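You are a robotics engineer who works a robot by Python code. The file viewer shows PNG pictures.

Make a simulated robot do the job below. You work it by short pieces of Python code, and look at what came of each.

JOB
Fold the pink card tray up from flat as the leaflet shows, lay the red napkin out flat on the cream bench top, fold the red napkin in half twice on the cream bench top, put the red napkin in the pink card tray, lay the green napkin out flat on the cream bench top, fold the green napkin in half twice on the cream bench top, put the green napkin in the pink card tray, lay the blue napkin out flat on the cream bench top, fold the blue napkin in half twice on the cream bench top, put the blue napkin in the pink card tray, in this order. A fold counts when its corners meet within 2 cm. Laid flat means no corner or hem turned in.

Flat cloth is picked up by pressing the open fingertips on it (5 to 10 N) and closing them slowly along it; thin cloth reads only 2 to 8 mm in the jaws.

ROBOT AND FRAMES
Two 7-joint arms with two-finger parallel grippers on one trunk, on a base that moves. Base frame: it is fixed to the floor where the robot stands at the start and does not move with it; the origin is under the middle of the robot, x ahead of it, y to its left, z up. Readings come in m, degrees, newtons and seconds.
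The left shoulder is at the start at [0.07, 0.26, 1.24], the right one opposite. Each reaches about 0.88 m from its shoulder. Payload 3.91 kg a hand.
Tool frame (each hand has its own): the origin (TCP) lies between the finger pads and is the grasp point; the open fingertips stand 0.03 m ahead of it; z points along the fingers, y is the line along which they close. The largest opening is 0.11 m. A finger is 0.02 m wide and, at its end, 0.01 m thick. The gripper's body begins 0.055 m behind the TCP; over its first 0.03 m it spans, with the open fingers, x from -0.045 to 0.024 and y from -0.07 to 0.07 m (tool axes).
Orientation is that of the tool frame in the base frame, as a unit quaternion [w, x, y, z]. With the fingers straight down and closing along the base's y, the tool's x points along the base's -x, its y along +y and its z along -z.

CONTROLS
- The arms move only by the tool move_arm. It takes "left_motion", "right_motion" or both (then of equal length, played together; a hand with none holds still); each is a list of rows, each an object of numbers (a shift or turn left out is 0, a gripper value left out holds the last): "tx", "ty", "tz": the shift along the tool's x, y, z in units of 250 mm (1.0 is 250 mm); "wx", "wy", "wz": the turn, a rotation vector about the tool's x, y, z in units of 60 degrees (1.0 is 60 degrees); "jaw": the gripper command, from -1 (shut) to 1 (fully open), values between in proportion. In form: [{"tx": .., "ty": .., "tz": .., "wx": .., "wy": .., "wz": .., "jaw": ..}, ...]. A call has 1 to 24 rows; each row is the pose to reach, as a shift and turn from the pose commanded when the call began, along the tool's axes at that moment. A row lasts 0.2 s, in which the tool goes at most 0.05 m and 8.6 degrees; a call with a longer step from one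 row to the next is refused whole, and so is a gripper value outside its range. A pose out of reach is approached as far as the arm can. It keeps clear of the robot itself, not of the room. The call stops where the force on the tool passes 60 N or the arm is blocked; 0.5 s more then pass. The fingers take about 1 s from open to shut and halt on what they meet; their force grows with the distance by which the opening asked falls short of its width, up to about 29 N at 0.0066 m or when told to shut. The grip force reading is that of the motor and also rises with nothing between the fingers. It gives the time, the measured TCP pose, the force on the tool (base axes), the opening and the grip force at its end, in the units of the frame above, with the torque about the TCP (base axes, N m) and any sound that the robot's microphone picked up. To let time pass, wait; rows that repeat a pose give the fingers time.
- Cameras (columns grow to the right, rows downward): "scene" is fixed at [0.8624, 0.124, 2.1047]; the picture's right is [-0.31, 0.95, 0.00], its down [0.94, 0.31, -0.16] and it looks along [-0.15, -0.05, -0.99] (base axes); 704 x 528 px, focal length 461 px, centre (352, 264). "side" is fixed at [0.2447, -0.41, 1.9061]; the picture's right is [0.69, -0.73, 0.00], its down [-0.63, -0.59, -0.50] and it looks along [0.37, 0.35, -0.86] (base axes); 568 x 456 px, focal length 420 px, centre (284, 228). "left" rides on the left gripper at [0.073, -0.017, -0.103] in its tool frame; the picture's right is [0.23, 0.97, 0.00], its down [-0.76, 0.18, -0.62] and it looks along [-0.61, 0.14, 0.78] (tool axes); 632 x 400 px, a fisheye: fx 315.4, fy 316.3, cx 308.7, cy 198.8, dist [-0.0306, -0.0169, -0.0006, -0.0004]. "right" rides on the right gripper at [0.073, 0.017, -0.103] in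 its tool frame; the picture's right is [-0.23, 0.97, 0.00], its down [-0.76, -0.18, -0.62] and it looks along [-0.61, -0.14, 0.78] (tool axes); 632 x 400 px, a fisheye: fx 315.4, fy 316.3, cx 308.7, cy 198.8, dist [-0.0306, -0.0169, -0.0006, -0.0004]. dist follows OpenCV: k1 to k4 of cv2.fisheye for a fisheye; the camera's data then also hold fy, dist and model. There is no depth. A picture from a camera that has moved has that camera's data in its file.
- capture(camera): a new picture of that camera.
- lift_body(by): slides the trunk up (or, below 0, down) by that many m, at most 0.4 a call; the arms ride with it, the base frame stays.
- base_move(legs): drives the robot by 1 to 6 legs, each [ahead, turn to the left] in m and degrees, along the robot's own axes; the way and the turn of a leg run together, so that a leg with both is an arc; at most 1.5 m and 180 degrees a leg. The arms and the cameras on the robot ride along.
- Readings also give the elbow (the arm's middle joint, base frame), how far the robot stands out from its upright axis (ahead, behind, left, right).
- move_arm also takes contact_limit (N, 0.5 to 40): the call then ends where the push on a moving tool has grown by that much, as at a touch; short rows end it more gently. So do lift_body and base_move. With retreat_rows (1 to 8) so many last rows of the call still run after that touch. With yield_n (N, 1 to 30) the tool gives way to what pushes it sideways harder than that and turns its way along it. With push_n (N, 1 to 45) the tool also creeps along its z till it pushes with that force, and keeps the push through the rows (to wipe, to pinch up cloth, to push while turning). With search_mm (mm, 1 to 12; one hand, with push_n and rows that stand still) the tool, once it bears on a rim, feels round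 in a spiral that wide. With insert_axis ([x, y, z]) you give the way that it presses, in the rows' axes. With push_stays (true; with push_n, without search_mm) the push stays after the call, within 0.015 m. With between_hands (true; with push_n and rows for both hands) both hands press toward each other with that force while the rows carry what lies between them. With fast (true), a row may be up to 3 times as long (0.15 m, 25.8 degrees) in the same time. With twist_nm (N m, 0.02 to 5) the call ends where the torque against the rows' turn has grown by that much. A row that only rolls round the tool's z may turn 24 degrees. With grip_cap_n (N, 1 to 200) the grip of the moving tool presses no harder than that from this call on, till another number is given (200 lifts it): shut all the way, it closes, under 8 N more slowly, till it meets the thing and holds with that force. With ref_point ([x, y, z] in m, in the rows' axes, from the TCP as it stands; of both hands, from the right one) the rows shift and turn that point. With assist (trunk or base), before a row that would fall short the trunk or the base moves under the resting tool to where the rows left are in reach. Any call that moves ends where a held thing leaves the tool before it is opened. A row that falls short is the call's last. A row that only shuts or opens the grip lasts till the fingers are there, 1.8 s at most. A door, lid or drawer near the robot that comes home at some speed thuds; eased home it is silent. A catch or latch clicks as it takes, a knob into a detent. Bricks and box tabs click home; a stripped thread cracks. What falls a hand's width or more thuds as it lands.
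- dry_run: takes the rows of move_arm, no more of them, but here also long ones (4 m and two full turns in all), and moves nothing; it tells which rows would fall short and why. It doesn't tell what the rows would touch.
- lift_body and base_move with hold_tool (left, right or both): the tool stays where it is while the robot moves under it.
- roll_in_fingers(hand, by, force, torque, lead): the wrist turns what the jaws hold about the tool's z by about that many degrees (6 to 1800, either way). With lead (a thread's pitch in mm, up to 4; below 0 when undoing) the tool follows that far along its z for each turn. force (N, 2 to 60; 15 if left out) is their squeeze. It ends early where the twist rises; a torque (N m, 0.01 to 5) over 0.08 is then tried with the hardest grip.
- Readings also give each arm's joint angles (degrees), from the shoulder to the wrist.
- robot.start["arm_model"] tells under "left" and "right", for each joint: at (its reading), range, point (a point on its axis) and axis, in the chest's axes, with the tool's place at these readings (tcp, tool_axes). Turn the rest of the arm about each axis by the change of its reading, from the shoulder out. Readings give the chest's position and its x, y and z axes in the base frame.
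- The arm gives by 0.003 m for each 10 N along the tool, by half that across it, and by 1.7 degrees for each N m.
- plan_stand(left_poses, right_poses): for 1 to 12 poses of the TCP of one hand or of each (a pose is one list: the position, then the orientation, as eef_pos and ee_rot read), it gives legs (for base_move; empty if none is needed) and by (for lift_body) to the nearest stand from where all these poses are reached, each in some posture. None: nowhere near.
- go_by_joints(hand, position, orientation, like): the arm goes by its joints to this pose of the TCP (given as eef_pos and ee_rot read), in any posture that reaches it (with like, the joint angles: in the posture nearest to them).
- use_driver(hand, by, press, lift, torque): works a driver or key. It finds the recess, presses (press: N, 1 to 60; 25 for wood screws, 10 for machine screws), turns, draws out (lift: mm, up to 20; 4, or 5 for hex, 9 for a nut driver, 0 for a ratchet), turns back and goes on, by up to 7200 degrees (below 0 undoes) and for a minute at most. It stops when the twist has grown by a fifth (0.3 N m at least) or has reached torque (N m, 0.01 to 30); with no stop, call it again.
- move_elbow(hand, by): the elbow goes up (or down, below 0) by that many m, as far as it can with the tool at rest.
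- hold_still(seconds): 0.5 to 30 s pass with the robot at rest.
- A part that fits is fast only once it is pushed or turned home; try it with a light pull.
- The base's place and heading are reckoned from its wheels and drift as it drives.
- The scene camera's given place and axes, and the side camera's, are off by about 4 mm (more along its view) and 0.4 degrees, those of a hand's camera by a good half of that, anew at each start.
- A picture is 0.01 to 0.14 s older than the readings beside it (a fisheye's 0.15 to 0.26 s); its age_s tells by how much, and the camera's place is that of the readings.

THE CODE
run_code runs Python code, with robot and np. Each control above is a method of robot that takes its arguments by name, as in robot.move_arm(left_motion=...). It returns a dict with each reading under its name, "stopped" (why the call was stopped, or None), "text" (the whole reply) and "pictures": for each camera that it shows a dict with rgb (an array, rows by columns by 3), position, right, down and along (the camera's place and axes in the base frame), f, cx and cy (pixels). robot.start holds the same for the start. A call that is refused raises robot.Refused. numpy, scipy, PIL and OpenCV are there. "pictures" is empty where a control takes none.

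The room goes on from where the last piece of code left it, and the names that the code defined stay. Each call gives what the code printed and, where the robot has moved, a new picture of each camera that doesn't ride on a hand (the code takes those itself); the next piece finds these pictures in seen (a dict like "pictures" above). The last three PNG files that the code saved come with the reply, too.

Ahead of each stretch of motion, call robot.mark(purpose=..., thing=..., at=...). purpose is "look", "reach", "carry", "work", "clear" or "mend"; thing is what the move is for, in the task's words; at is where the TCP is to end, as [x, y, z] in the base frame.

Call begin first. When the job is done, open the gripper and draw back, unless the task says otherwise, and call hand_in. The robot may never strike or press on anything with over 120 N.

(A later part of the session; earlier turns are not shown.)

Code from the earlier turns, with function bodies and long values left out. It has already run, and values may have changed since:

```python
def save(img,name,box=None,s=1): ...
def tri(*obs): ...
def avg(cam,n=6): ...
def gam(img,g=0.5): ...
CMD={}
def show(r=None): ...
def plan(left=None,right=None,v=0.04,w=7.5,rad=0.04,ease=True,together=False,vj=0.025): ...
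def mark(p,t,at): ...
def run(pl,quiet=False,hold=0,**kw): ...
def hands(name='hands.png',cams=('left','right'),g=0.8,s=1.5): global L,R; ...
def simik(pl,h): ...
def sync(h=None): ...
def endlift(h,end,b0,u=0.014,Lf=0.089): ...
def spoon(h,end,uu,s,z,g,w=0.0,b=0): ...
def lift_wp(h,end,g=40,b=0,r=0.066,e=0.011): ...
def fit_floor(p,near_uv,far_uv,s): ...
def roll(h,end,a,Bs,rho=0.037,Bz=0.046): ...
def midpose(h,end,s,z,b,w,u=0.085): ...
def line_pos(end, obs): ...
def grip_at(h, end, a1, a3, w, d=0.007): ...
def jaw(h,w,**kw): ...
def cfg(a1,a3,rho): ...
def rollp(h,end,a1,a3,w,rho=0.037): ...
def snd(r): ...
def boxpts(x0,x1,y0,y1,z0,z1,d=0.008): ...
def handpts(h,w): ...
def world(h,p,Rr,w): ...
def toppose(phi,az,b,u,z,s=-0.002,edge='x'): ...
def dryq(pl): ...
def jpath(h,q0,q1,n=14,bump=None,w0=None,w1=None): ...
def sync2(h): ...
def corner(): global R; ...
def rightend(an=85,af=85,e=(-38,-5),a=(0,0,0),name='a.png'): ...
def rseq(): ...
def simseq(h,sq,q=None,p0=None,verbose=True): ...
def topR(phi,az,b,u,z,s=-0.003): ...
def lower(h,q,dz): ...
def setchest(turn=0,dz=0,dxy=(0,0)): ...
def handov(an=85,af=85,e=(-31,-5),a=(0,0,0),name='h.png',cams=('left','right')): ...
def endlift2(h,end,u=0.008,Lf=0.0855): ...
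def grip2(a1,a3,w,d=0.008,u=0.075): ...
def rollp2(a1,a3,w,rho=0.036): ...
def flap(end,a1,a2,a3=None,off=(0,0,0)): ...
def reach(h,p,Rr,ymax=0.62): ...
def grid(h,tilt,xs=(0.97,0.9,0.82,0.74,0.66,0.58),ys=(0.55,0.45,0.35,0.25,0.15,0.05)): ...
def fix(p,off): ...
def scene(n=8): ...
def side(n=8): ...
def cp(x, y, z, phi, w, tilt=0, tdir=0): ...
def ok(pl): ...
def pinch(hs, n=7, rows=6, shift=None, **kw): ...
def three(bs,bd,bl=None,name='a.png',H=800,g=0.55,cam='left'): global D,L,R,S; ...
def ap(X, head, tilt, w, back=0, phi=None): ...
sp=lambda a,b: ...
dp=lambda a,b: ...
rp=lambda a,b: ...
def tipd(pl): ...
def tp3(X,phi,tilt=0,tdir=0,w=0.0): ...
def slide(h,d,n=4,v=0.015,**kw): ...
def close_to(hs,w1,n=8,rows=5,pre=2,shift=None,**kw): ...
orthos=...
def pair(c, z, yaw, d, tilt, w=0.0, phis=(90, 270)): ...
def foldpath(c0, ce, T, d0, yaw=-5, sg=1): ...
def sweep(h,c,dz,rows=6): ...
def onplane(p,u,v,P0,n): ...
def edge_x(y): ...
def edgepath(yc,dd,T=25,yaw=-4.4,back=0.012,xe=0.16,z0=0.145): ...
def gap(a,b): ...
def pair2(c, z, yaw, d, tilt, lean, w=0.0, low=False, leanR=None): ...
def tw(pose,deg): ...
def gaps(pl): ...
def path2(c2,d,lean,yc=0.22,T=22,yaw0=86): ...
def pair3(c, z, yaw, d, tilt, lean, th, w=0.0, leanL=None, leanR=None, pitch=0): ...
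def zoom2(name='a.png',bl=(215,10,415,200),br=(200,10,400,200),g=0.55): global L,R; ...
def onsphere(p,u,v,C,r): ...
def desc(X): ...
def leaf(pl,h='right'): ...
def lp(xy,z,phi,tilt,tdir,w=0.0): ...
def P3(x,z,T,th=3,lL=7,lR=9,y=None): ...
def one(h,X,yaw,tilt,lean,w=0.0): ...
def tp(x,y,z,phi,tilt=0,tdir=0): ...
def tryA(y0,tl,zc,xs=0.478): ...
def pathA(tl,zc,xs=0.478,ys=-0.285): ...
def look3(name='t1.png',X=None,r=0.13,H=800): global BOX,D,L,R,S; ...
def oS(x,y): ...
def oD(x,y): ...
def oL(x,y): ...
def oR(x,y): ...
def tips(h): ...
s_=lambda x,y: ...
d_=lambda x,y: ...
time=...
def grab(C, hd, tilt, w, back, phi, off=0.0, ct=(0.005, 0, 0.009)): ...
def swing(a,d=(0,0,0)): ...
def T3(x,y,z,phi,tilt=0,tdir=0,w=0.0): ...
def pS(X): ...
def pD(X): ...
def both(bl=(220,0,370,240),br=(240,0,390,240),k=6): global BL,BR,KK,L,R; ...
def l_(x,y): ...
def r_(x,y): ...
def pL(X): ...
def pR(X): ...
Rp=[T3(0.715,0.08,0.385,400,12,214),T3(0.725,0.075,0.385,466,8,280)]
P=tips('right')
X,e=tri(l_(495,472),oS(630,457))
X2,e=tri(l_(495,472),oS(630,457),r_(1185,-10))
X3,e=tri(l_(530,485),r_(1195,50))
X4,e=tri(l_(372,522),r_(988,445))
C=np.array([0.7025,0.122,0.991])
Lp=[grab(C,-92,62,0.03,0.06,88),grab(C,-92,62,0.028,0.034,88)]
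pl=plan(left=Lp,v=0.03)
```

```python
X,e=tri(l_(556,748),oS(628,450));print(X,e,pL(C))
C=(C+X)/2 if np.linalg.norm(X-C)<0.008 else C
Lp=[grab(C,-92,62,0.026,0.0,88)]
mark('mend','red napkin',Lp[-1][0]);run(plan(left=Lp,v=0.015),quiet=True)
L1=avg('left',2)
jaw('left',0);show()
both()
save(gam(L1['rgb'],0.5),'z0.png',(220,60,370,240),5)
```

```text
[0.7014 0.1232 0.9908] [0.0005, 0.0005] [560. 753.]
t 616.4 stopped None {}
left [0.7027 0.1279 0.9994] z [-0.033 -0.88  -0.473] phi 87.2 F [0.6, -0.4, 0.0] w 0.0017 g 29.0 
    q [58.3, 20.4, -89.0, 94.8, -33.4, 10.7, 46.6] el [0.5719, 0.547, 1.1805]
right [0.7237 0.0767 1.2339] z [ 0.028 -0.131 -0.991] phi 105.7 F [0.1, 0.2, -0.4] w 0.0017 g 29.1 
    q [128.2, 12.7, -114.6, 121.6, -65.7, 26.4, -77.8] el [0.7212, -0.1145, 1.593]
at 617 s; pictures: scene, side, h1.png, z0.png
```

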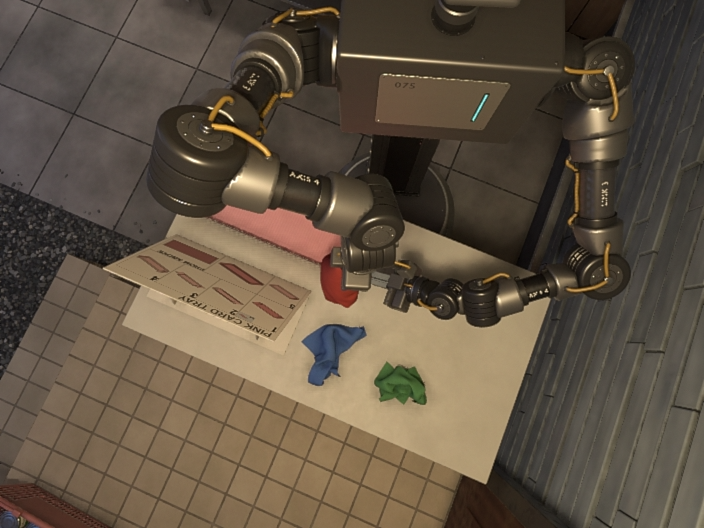

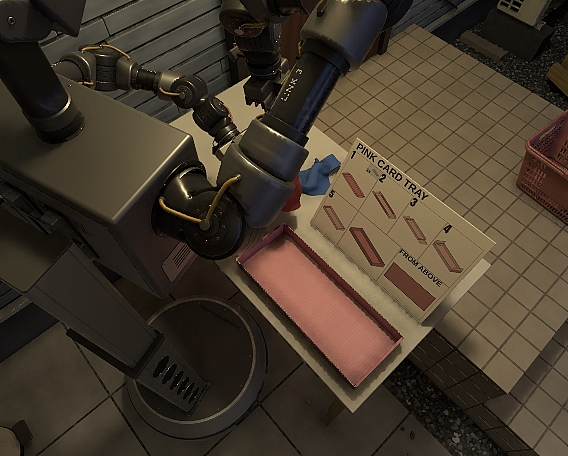

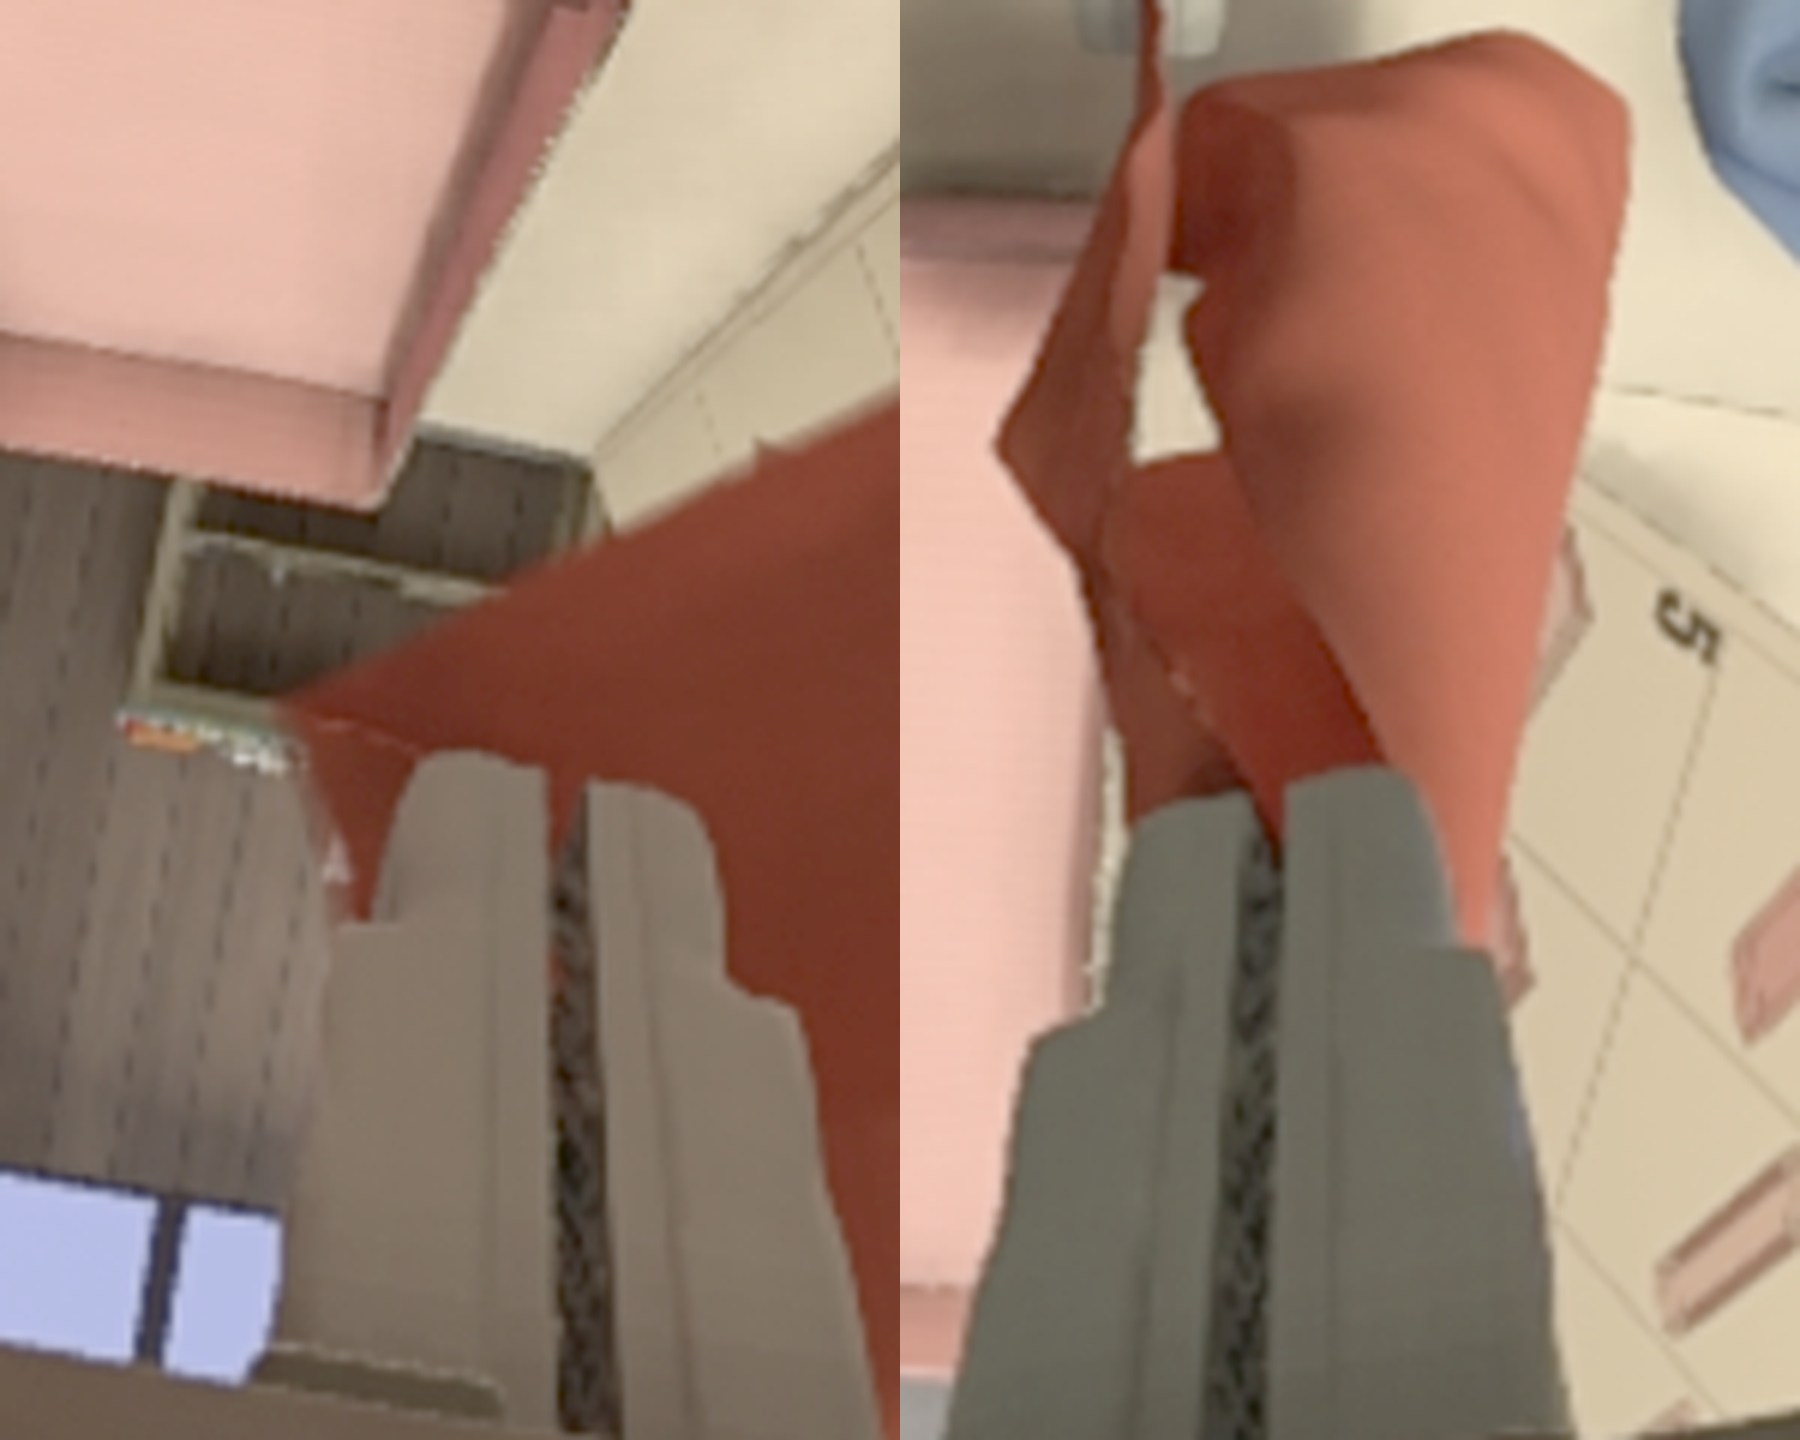

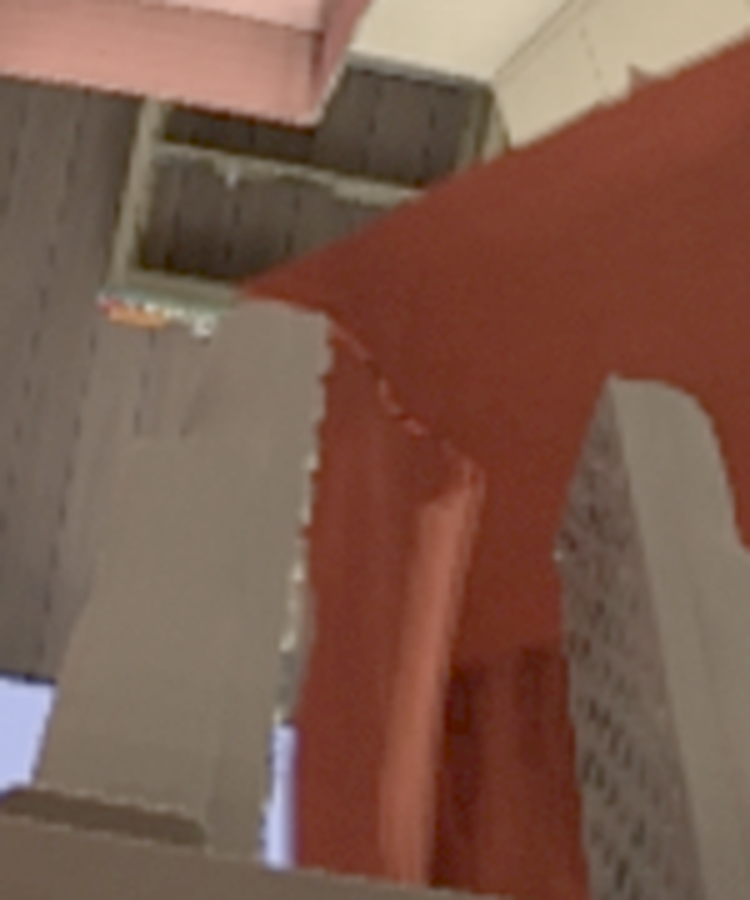

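```python
e_=pair2((0.61,0.265),0.29,-4.4,0.224,-8,8)
Rp=[T3(0.705,0.09,0.365,400,4,200),T3(0.665,0.12,0.325,332,6,140),e_[1]]
Lp=[T3(0.695,0.17,0.19,87,52,-92),T3(0.665,0.285,0.235,86,30,-98),e_[0]]
pl=plan(left=Lp,right=Rp,v=0.04,w=8,together=True);print(gaps(pl),leaf(pl),tipd(pl),simik(pl,'left')[0].max(),simik(pl,'right')[1])
h=len(pl['left'])*2//3;print(dryq({k:pl[k][:h] for k in pl})[:200])
```

```text
0.115 0.262 [0.22, 0.216, 0.211, 0.208, 0.204, 0.2, 0.196, 0.193, 0.189, 0.186, 0.184, 0.182, 0.181, 0.18, 0.181, 0.183, 0.185, 0.187, 0.19, 0.193, 0.196, 0.201, 0.205, 0.211, 0.217, 0.222, 0.224] 0.64 [ 108.    8. -104.  134.  -58.    4.  143.]
every row is in reach
at 617 s; pictures: scene, side
```

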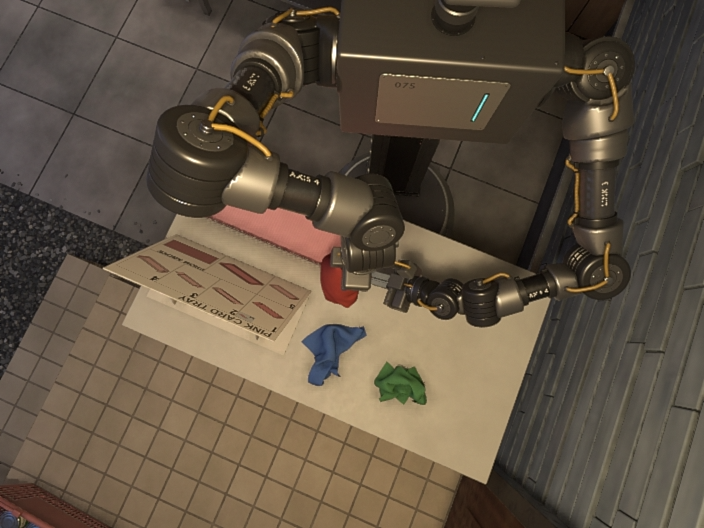

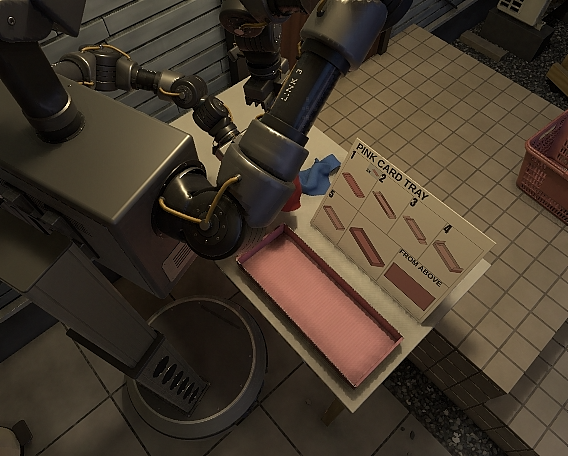

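```python
e_=pair2((0.60,0.243),0.285,-4.4,0.224,-8,7,leanR=8)
Rp=[T3(0.705,0.08,0.365,400,4,200),T3(0.66,0.10,0.325,332,6,140),e_[1]]
Lp=[T3(0.695,0.16,0.19,87,50,-92),T3(0.66,0.262,0.232,86,27,-98),e_[0]]
pl=plan(left=Lp,right=Rp,v=0.04,w=8,together=True);el=simik(pl,'left')[0].max();print(gaps(pl),leaf(pl),max(tipd(pl)),el,simik(pl,'right')[1])
if el<=0.62:
    mark('mend','red napkin',e_[1][0]);run(pl);time.sleep(1.5)
look3(X=(tips('left')+tips('right'))/2-[0,0,0.1],r=0.19,H=950)
```

```text
0.109 0.261 0.224 0.61 [ 109.    9. -107.  138.  -56.    1.  145.]
t 623.9 stopped None {}
left [0.6122 0.3582 1.135 ] z [-0.147 -0.105 -0.983] phi 86.5 F [0.3, -0.9, -0.4] w 0.0017 g 11.9 
    q [104.3, 29.3, -103.6, 129.6, -71.5, 14.4, 82.9] el [0.5806, 0.6087, 1.4462]
right [0.5946 0.1261 1.1347] z [-0.128  0.155 -0.98 ] phi -95.6 F [0.2, -0.1, 0.9] w 0.0017 g 29.3 
    q [109.8, 9.3, -107.9, 138.6, -54.6, 0.2, 145.6] el [0.7703, -0.0781, 1.4884]
at 625 s; pictures: scene, side, t1.png, h1.png
```

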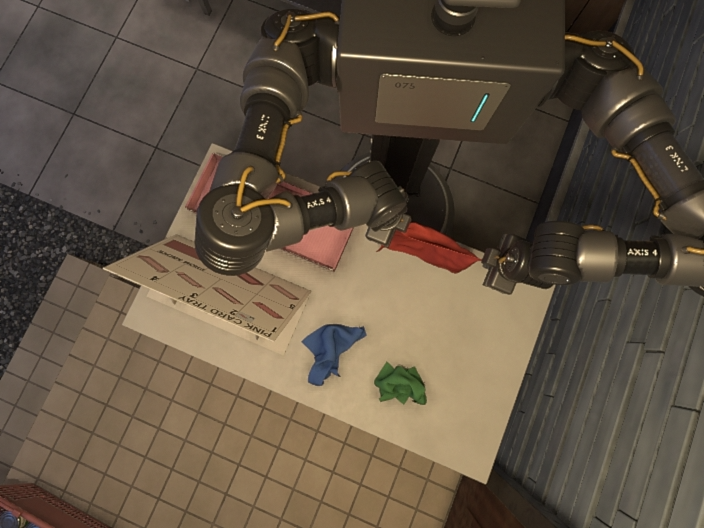

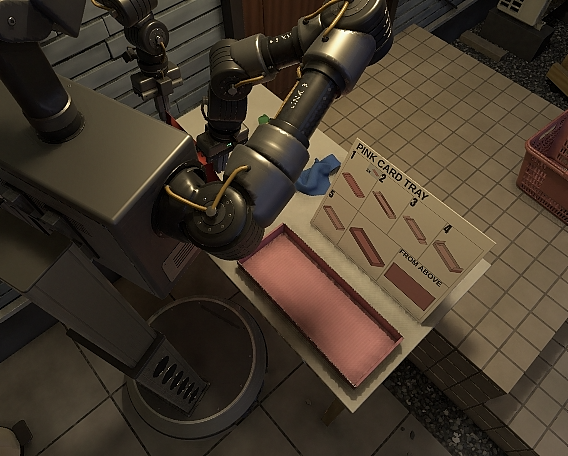

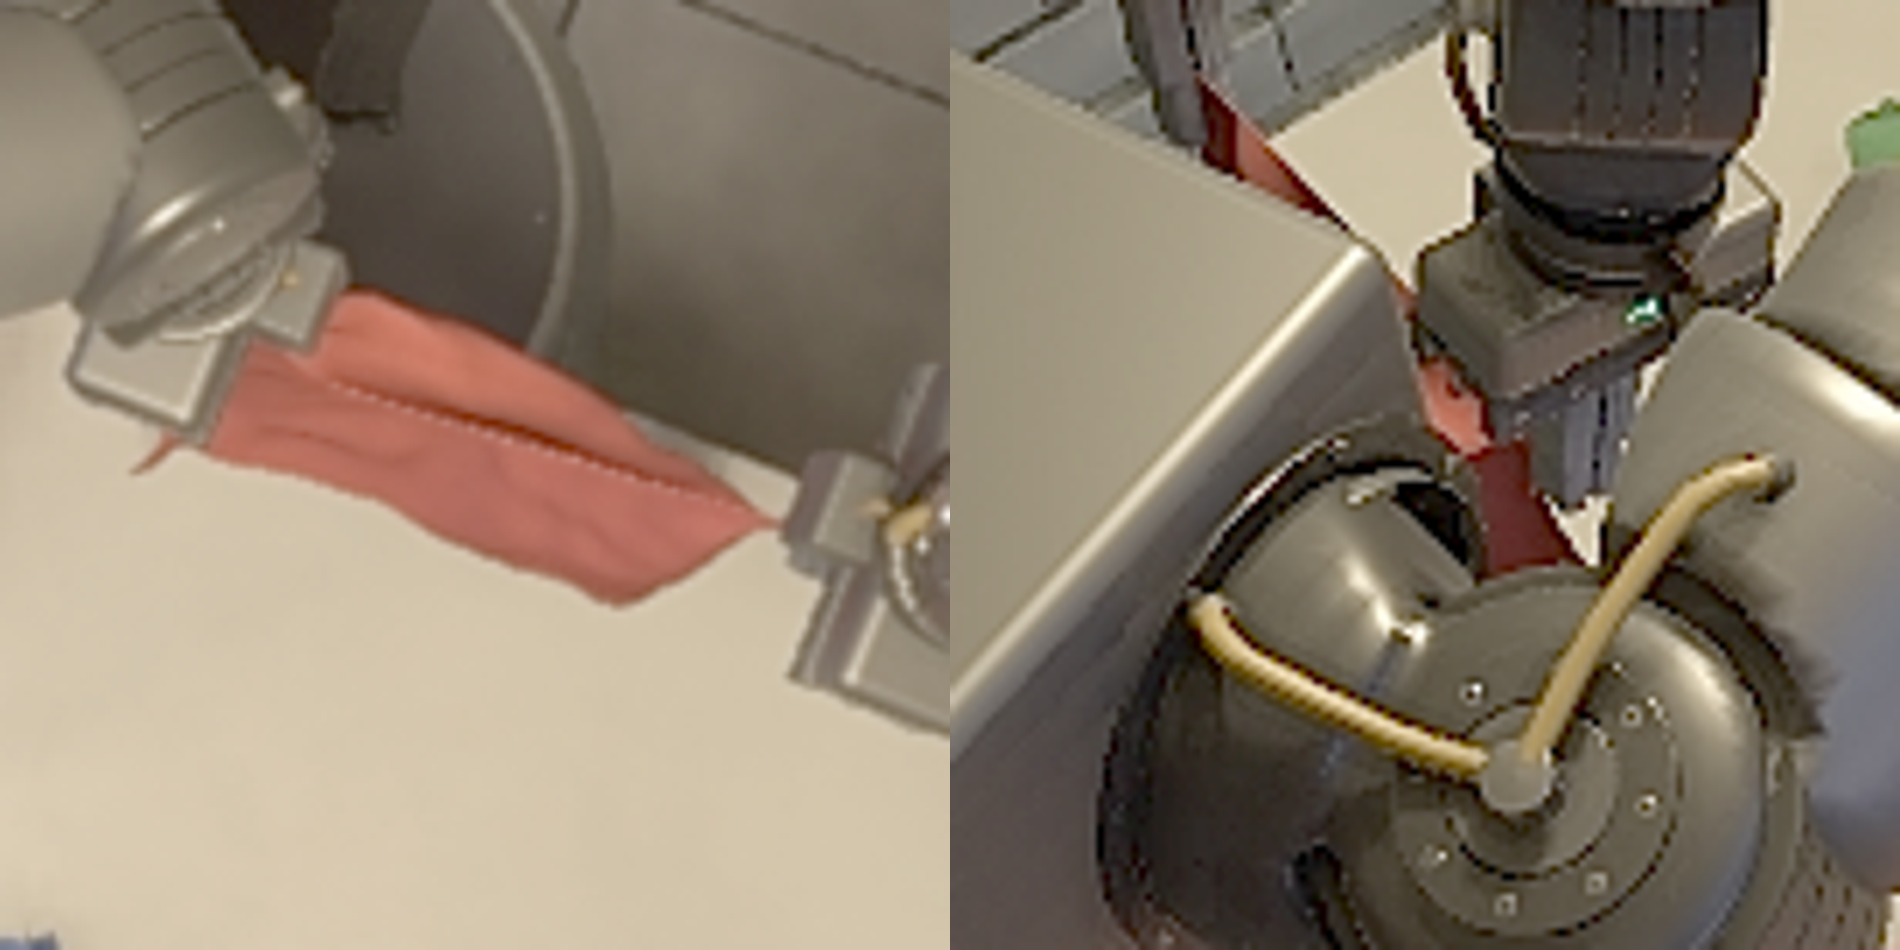

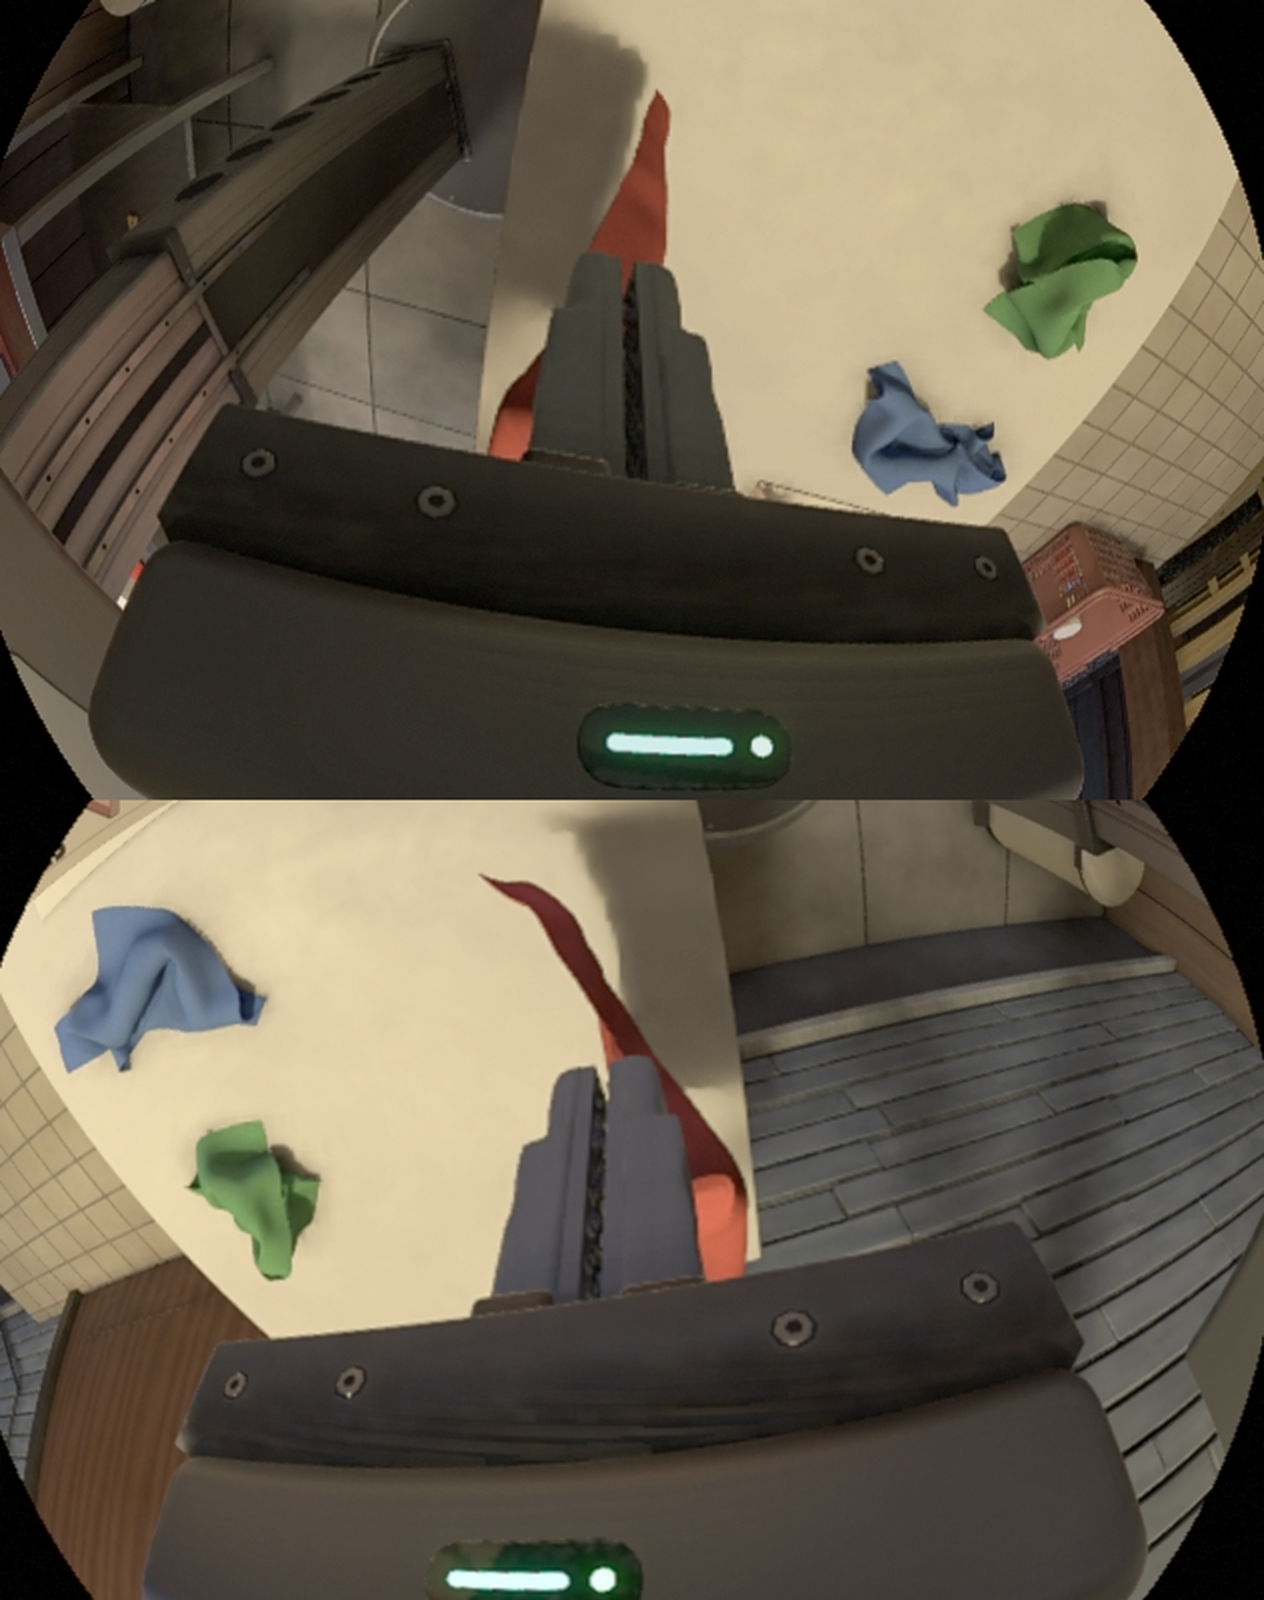

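```python
def PP(x,yc,z,d,tilt,lL,lR,w=0.0): return pair2((x,yc),z,-4.4,d,tilt,lL,w,leanR=lR)
def plan2(W,**kw): return plan(left=[a[0] for a in W],right=[a[1] for a in W],together=True,**kw)
yc=0.265;ex=edge_x(yc)
W=[PP(0.53,0.255,0.275,0.228,-20,3,-4),PP(ex-0.03,yc,0.25,0.231,-27,0,-11),PP(ex-0.03,yc,0.185,0.231,-26,0,-12),PP(ex+0.07,yc-0.004,0.13,0.231,-24,0,-12),PP(ex+0.19,yc-0.006,0.085,0.231,-16,0,-12),PP(ex+0.285,yc-0.01,0.07,0.231,-6,0,-12)]
pl=plan2(W,v=0.036);print(dryq(pl)[:300],gaps(pl),leaf(pl),simik(pl,'left')[0].max(),len(pl['left']))
```

```text
every row is in reach 0.086 0.181 0.61 17
at 625 s; pictures: scene, side
```

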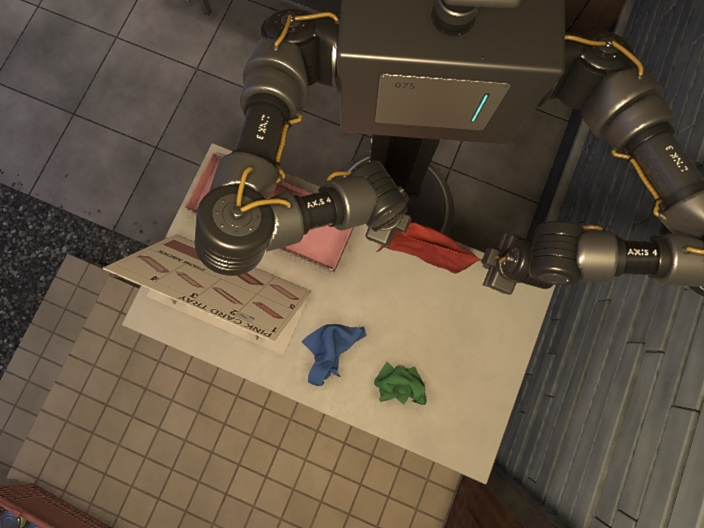

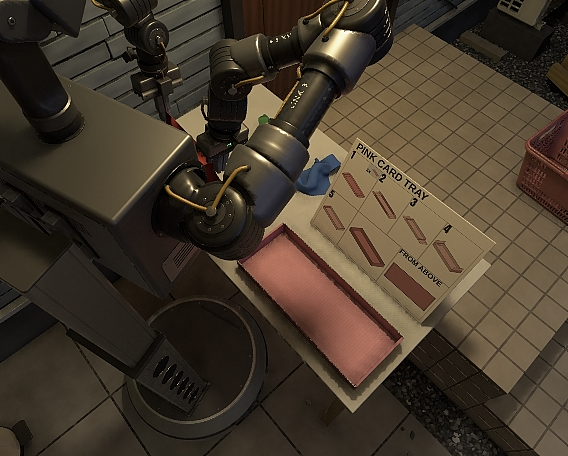

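```python
W=[PP(0.52,0.255,0.275,0.228,-22,3,-4),PP(ex-0.06,yc,0.25,0.231,-32,0,-11),PP(ex-0.06,yc,0.18,0.231,-30,0,-12),PP(ex+0.06,yc-0.004,0.13,0.231,-24,0,-12),PP(ex+0.19,yc-0.006,0.085,0.231,-16,0,-12),PP(ex+0.285,yc-0.01,0.07,0.231,-6,0,-12)]
pl=plan2(W,v=0.034);print(dryq(pl)[:300],gaps(pl),leaf(pl),simik(pl,'left')[0].max(),len(pl['left']))
if ok(pl):
    mark('mend','red napkin',W[-1][1][0]);run(pl)
hands('h1.png')
orthos('o1.png',0.50,0.84,0.09,0.43,1850,0.002)
```

```text
every row is in reach 0.086 0.181 0.61 19
t 629.3 stopped None {}
left [0.7988 0.3707 0.9208] z [-0.105  0.017 -0.994] phi 85.3 F [-0.3, -1.0, 0.3] w 0.0017 g 12.0 
    q [83.7, 5.3, -123.9, 64.8, -60.5, 12.2, 45.1] el [0.6544, 0.4753, 1.3099]
right [0.7821 0.1456 0.9182] z [-0.124 -0.194 -0.973] phi -93.5 F [0.7, 1.1, 1.5] w 0.0017 g 28.8 
    q [84.6, -4.5, -127.7, 71.5, -63.9, 13.5, 95.5] el [0.7596, 0.0106, 1.3188]
at 629 s; pictures: scene, side, h1.png, o1.png
```

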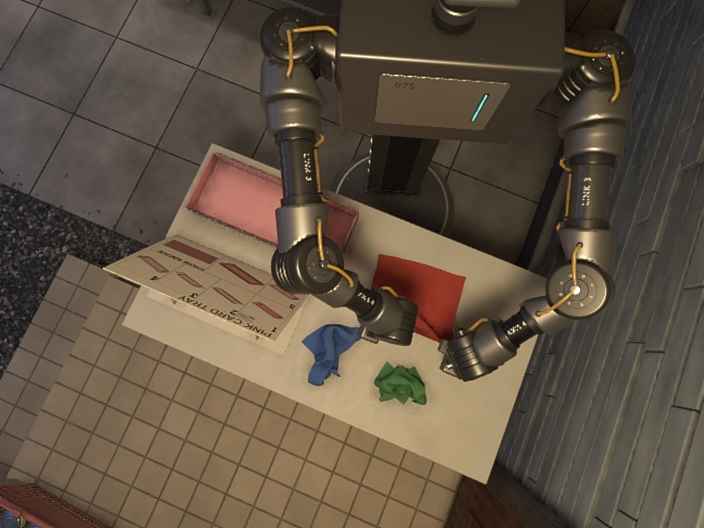

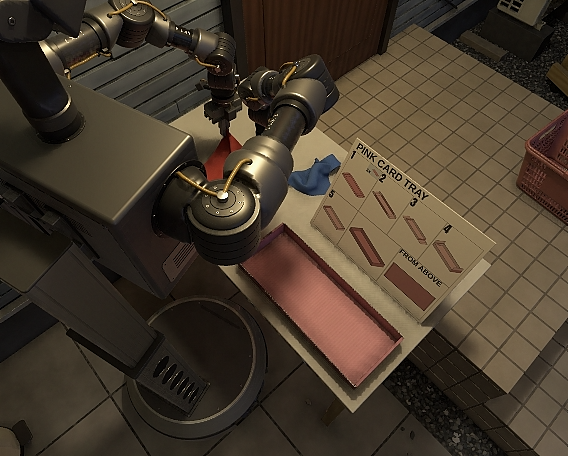

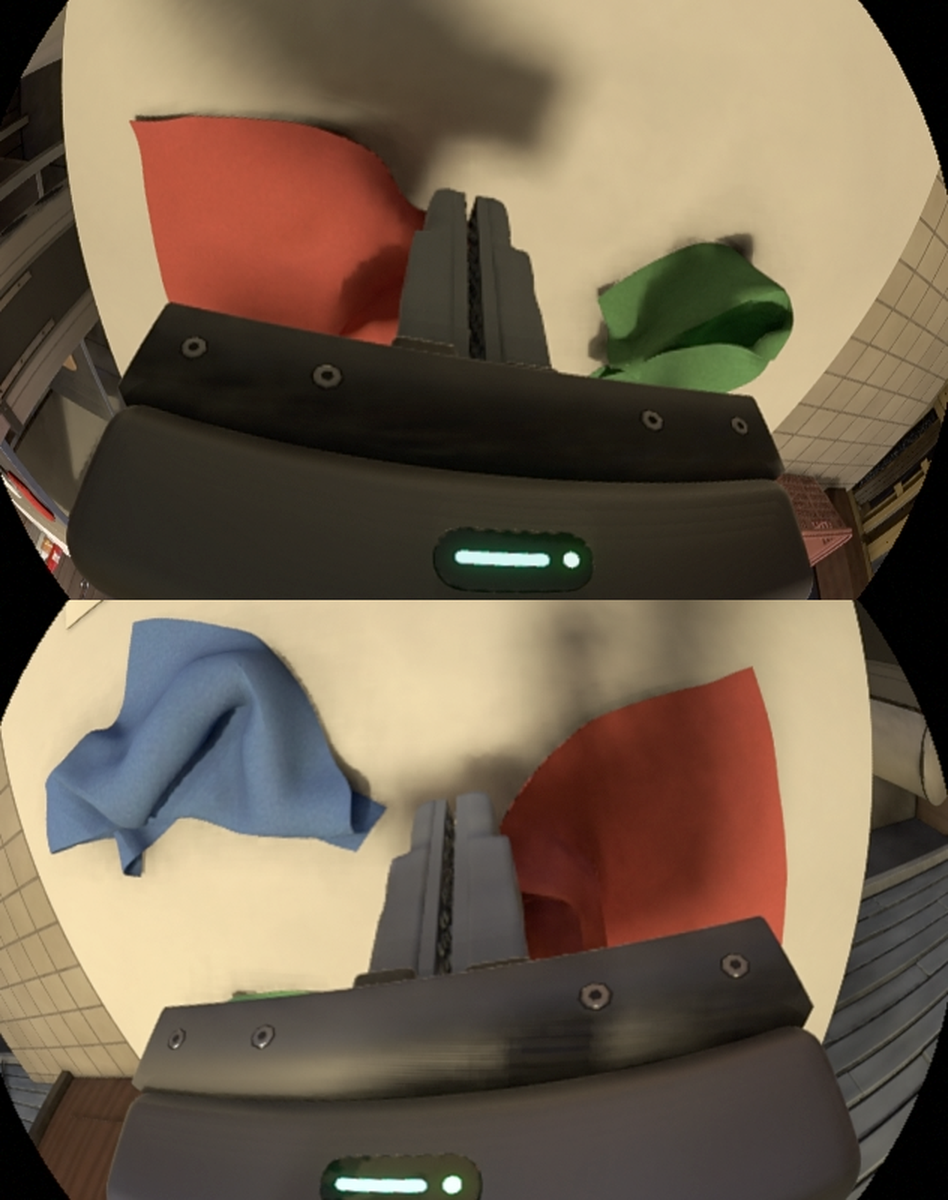

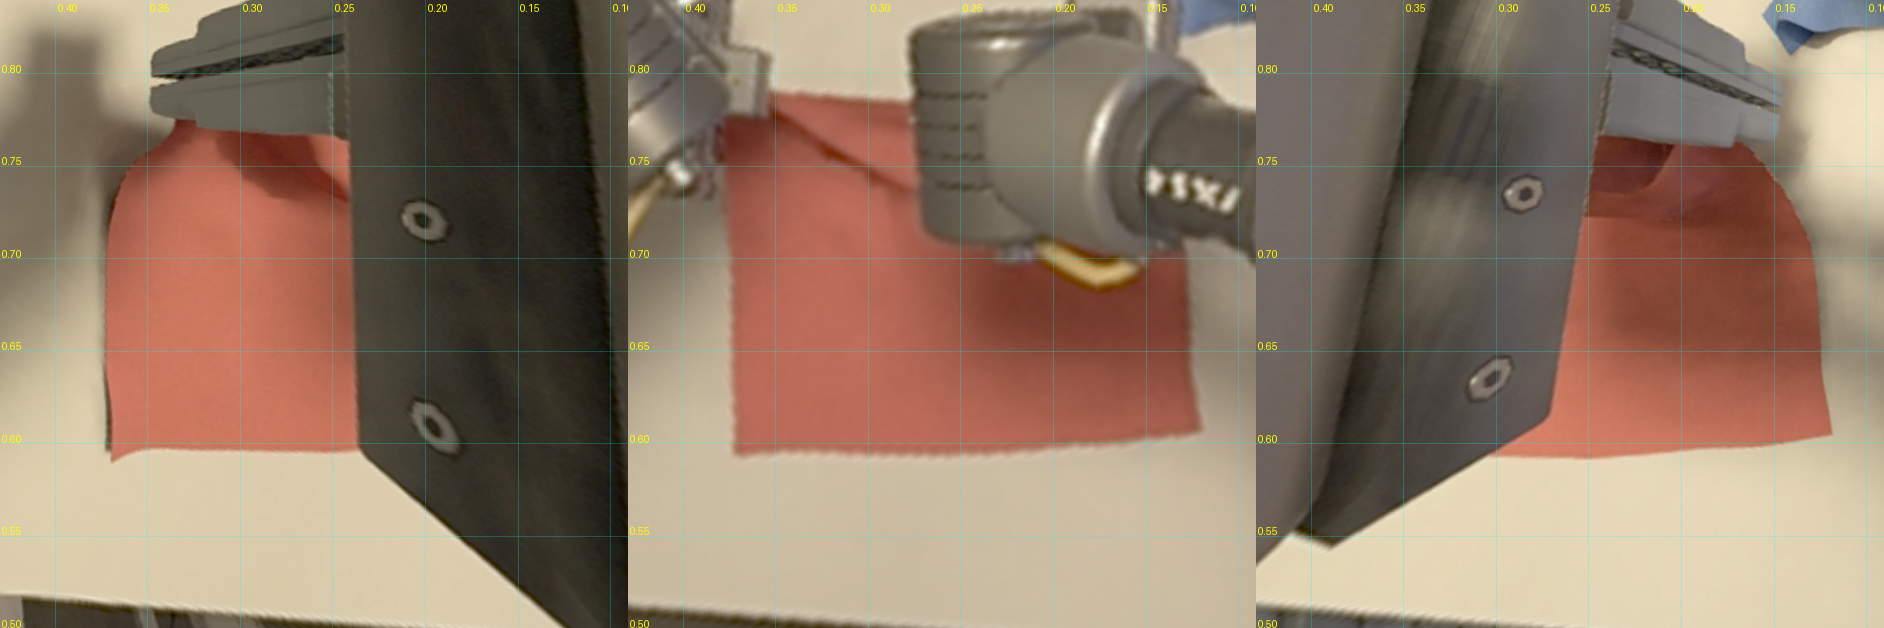

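```python
def PQ(x,yc,z,yaw,d,tilt,lL,lR,w=0.0): return pair2((x,yc),z,yaw,d,tilt,lL,w,leanR=lR)
W=[PQ(0.745,0.252,0.095,0,0.232,0,-4,-14),PQ(0.69,0.25,0.08,3,0.233,6,-8,-16),PQ(0.648,0.249,0.04,4.5,0.234,10,-9,-17)]
pl=plan2(W,v=0.025);print(dryq(pl)[:300],gaps(pl),leaf(pl),simik(pl,'left')[0].max(),len(pl['left']))
if ok(pl) and gaps(pl)>0.02:
    mark('work','red napkin',W[-1][1][0]);run(pl)
hands('h1.png')
orthos('o1.png',0.50,0.84,0.09,0.43,1850,0.002)
```

```text
every row is in reach 0.027 0.182 0.52 9
t 631.9 stopped None {}
left [0.6322 0.3614 0.8914] z [ 0.162  0.172 -0.972] phi 96.0 F [-0.1, -0.3, -0.1] w 0.0017 g 12.0 
    q [77.2, 13.0, -124.7, 111.2, -68.5, -34.8, 91.9] el [0.6294, 0.5193, 1.2679]
right [0.6518 0.1422 0.8889] z [ 0.183 -0.276 -0.943] phi -88.9 F [-0.2, 0.3, -0.1] w 0.0017 g 29.0 
    q [79.1, -15.8, -131.1, 95.2, -72.6, -12.8, 125.7] el [0.7217, 0.0736, 1.2802]
at 632 s; pictures: scene, side, h1.png, o1.png
```

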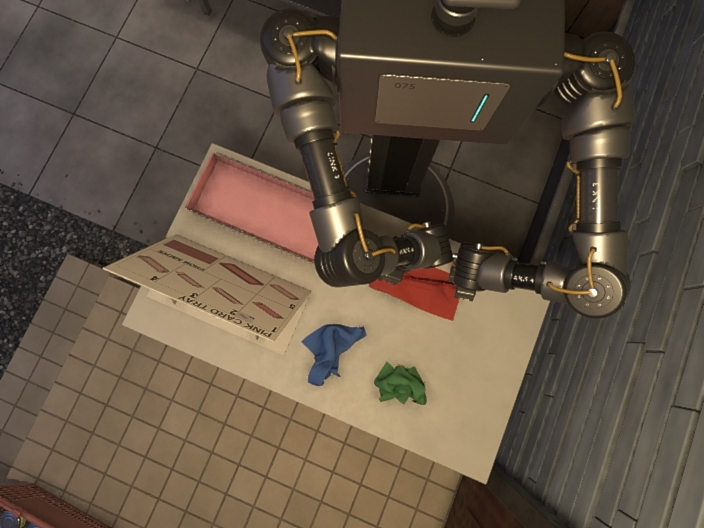

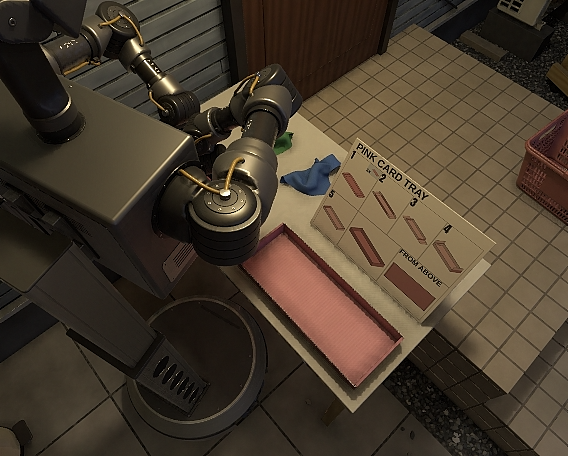

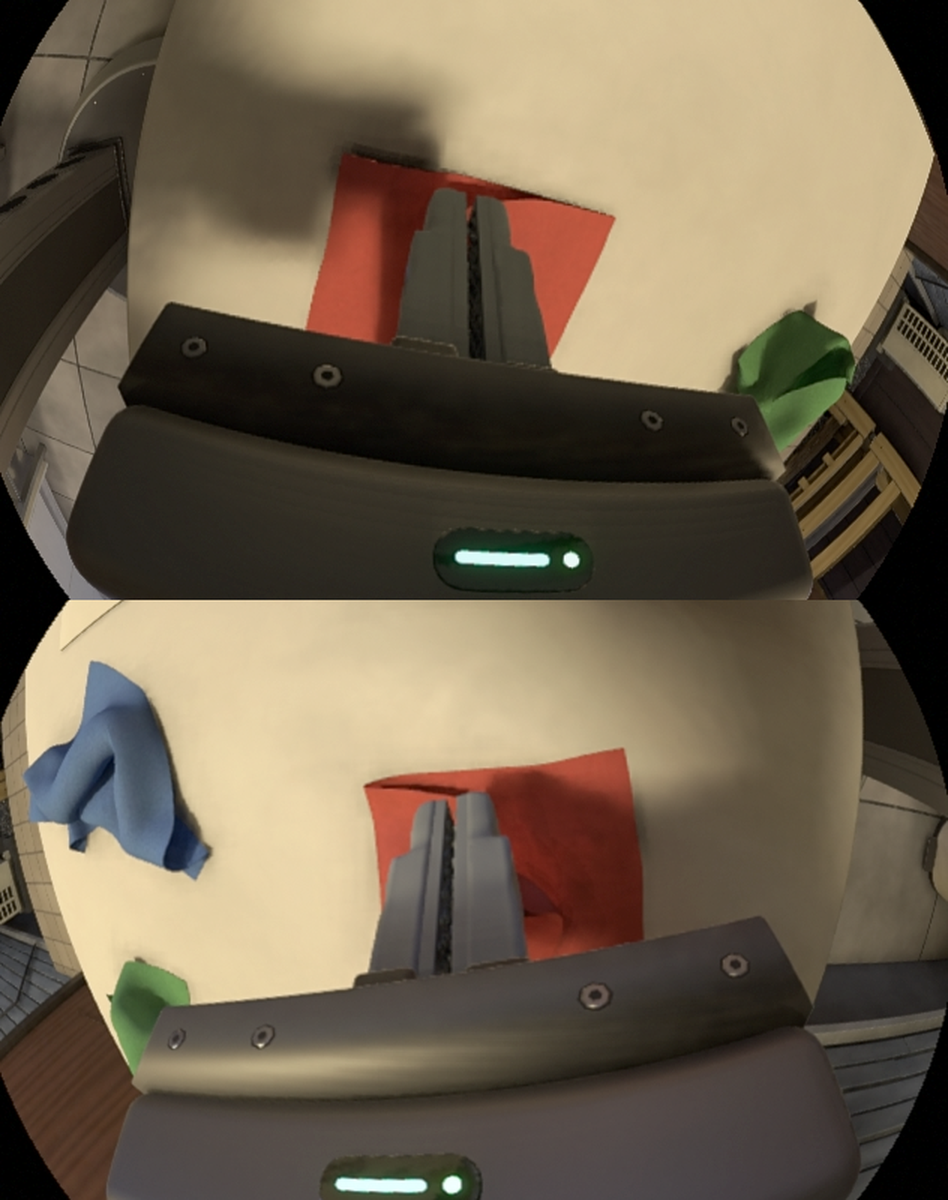

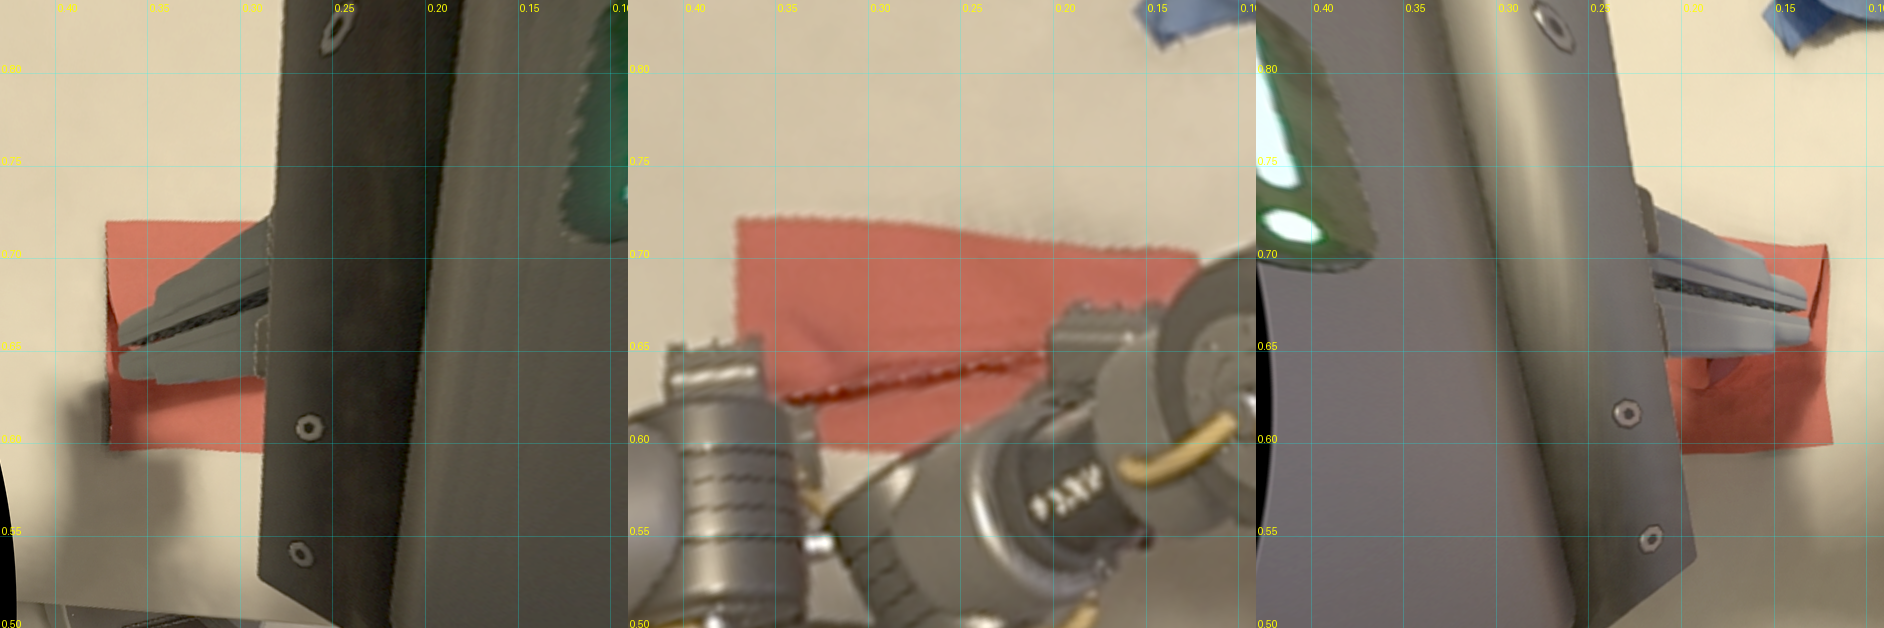

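```python
both(bl=(220,80,420,250),br=(230,80,440,250),k=4)
S=scene(10);save(gam(S['rgb'],0.5),'t1.png',(360,240,470,330),12)
```

```text
at 632 s; pictures: h1.png, t1.png
```

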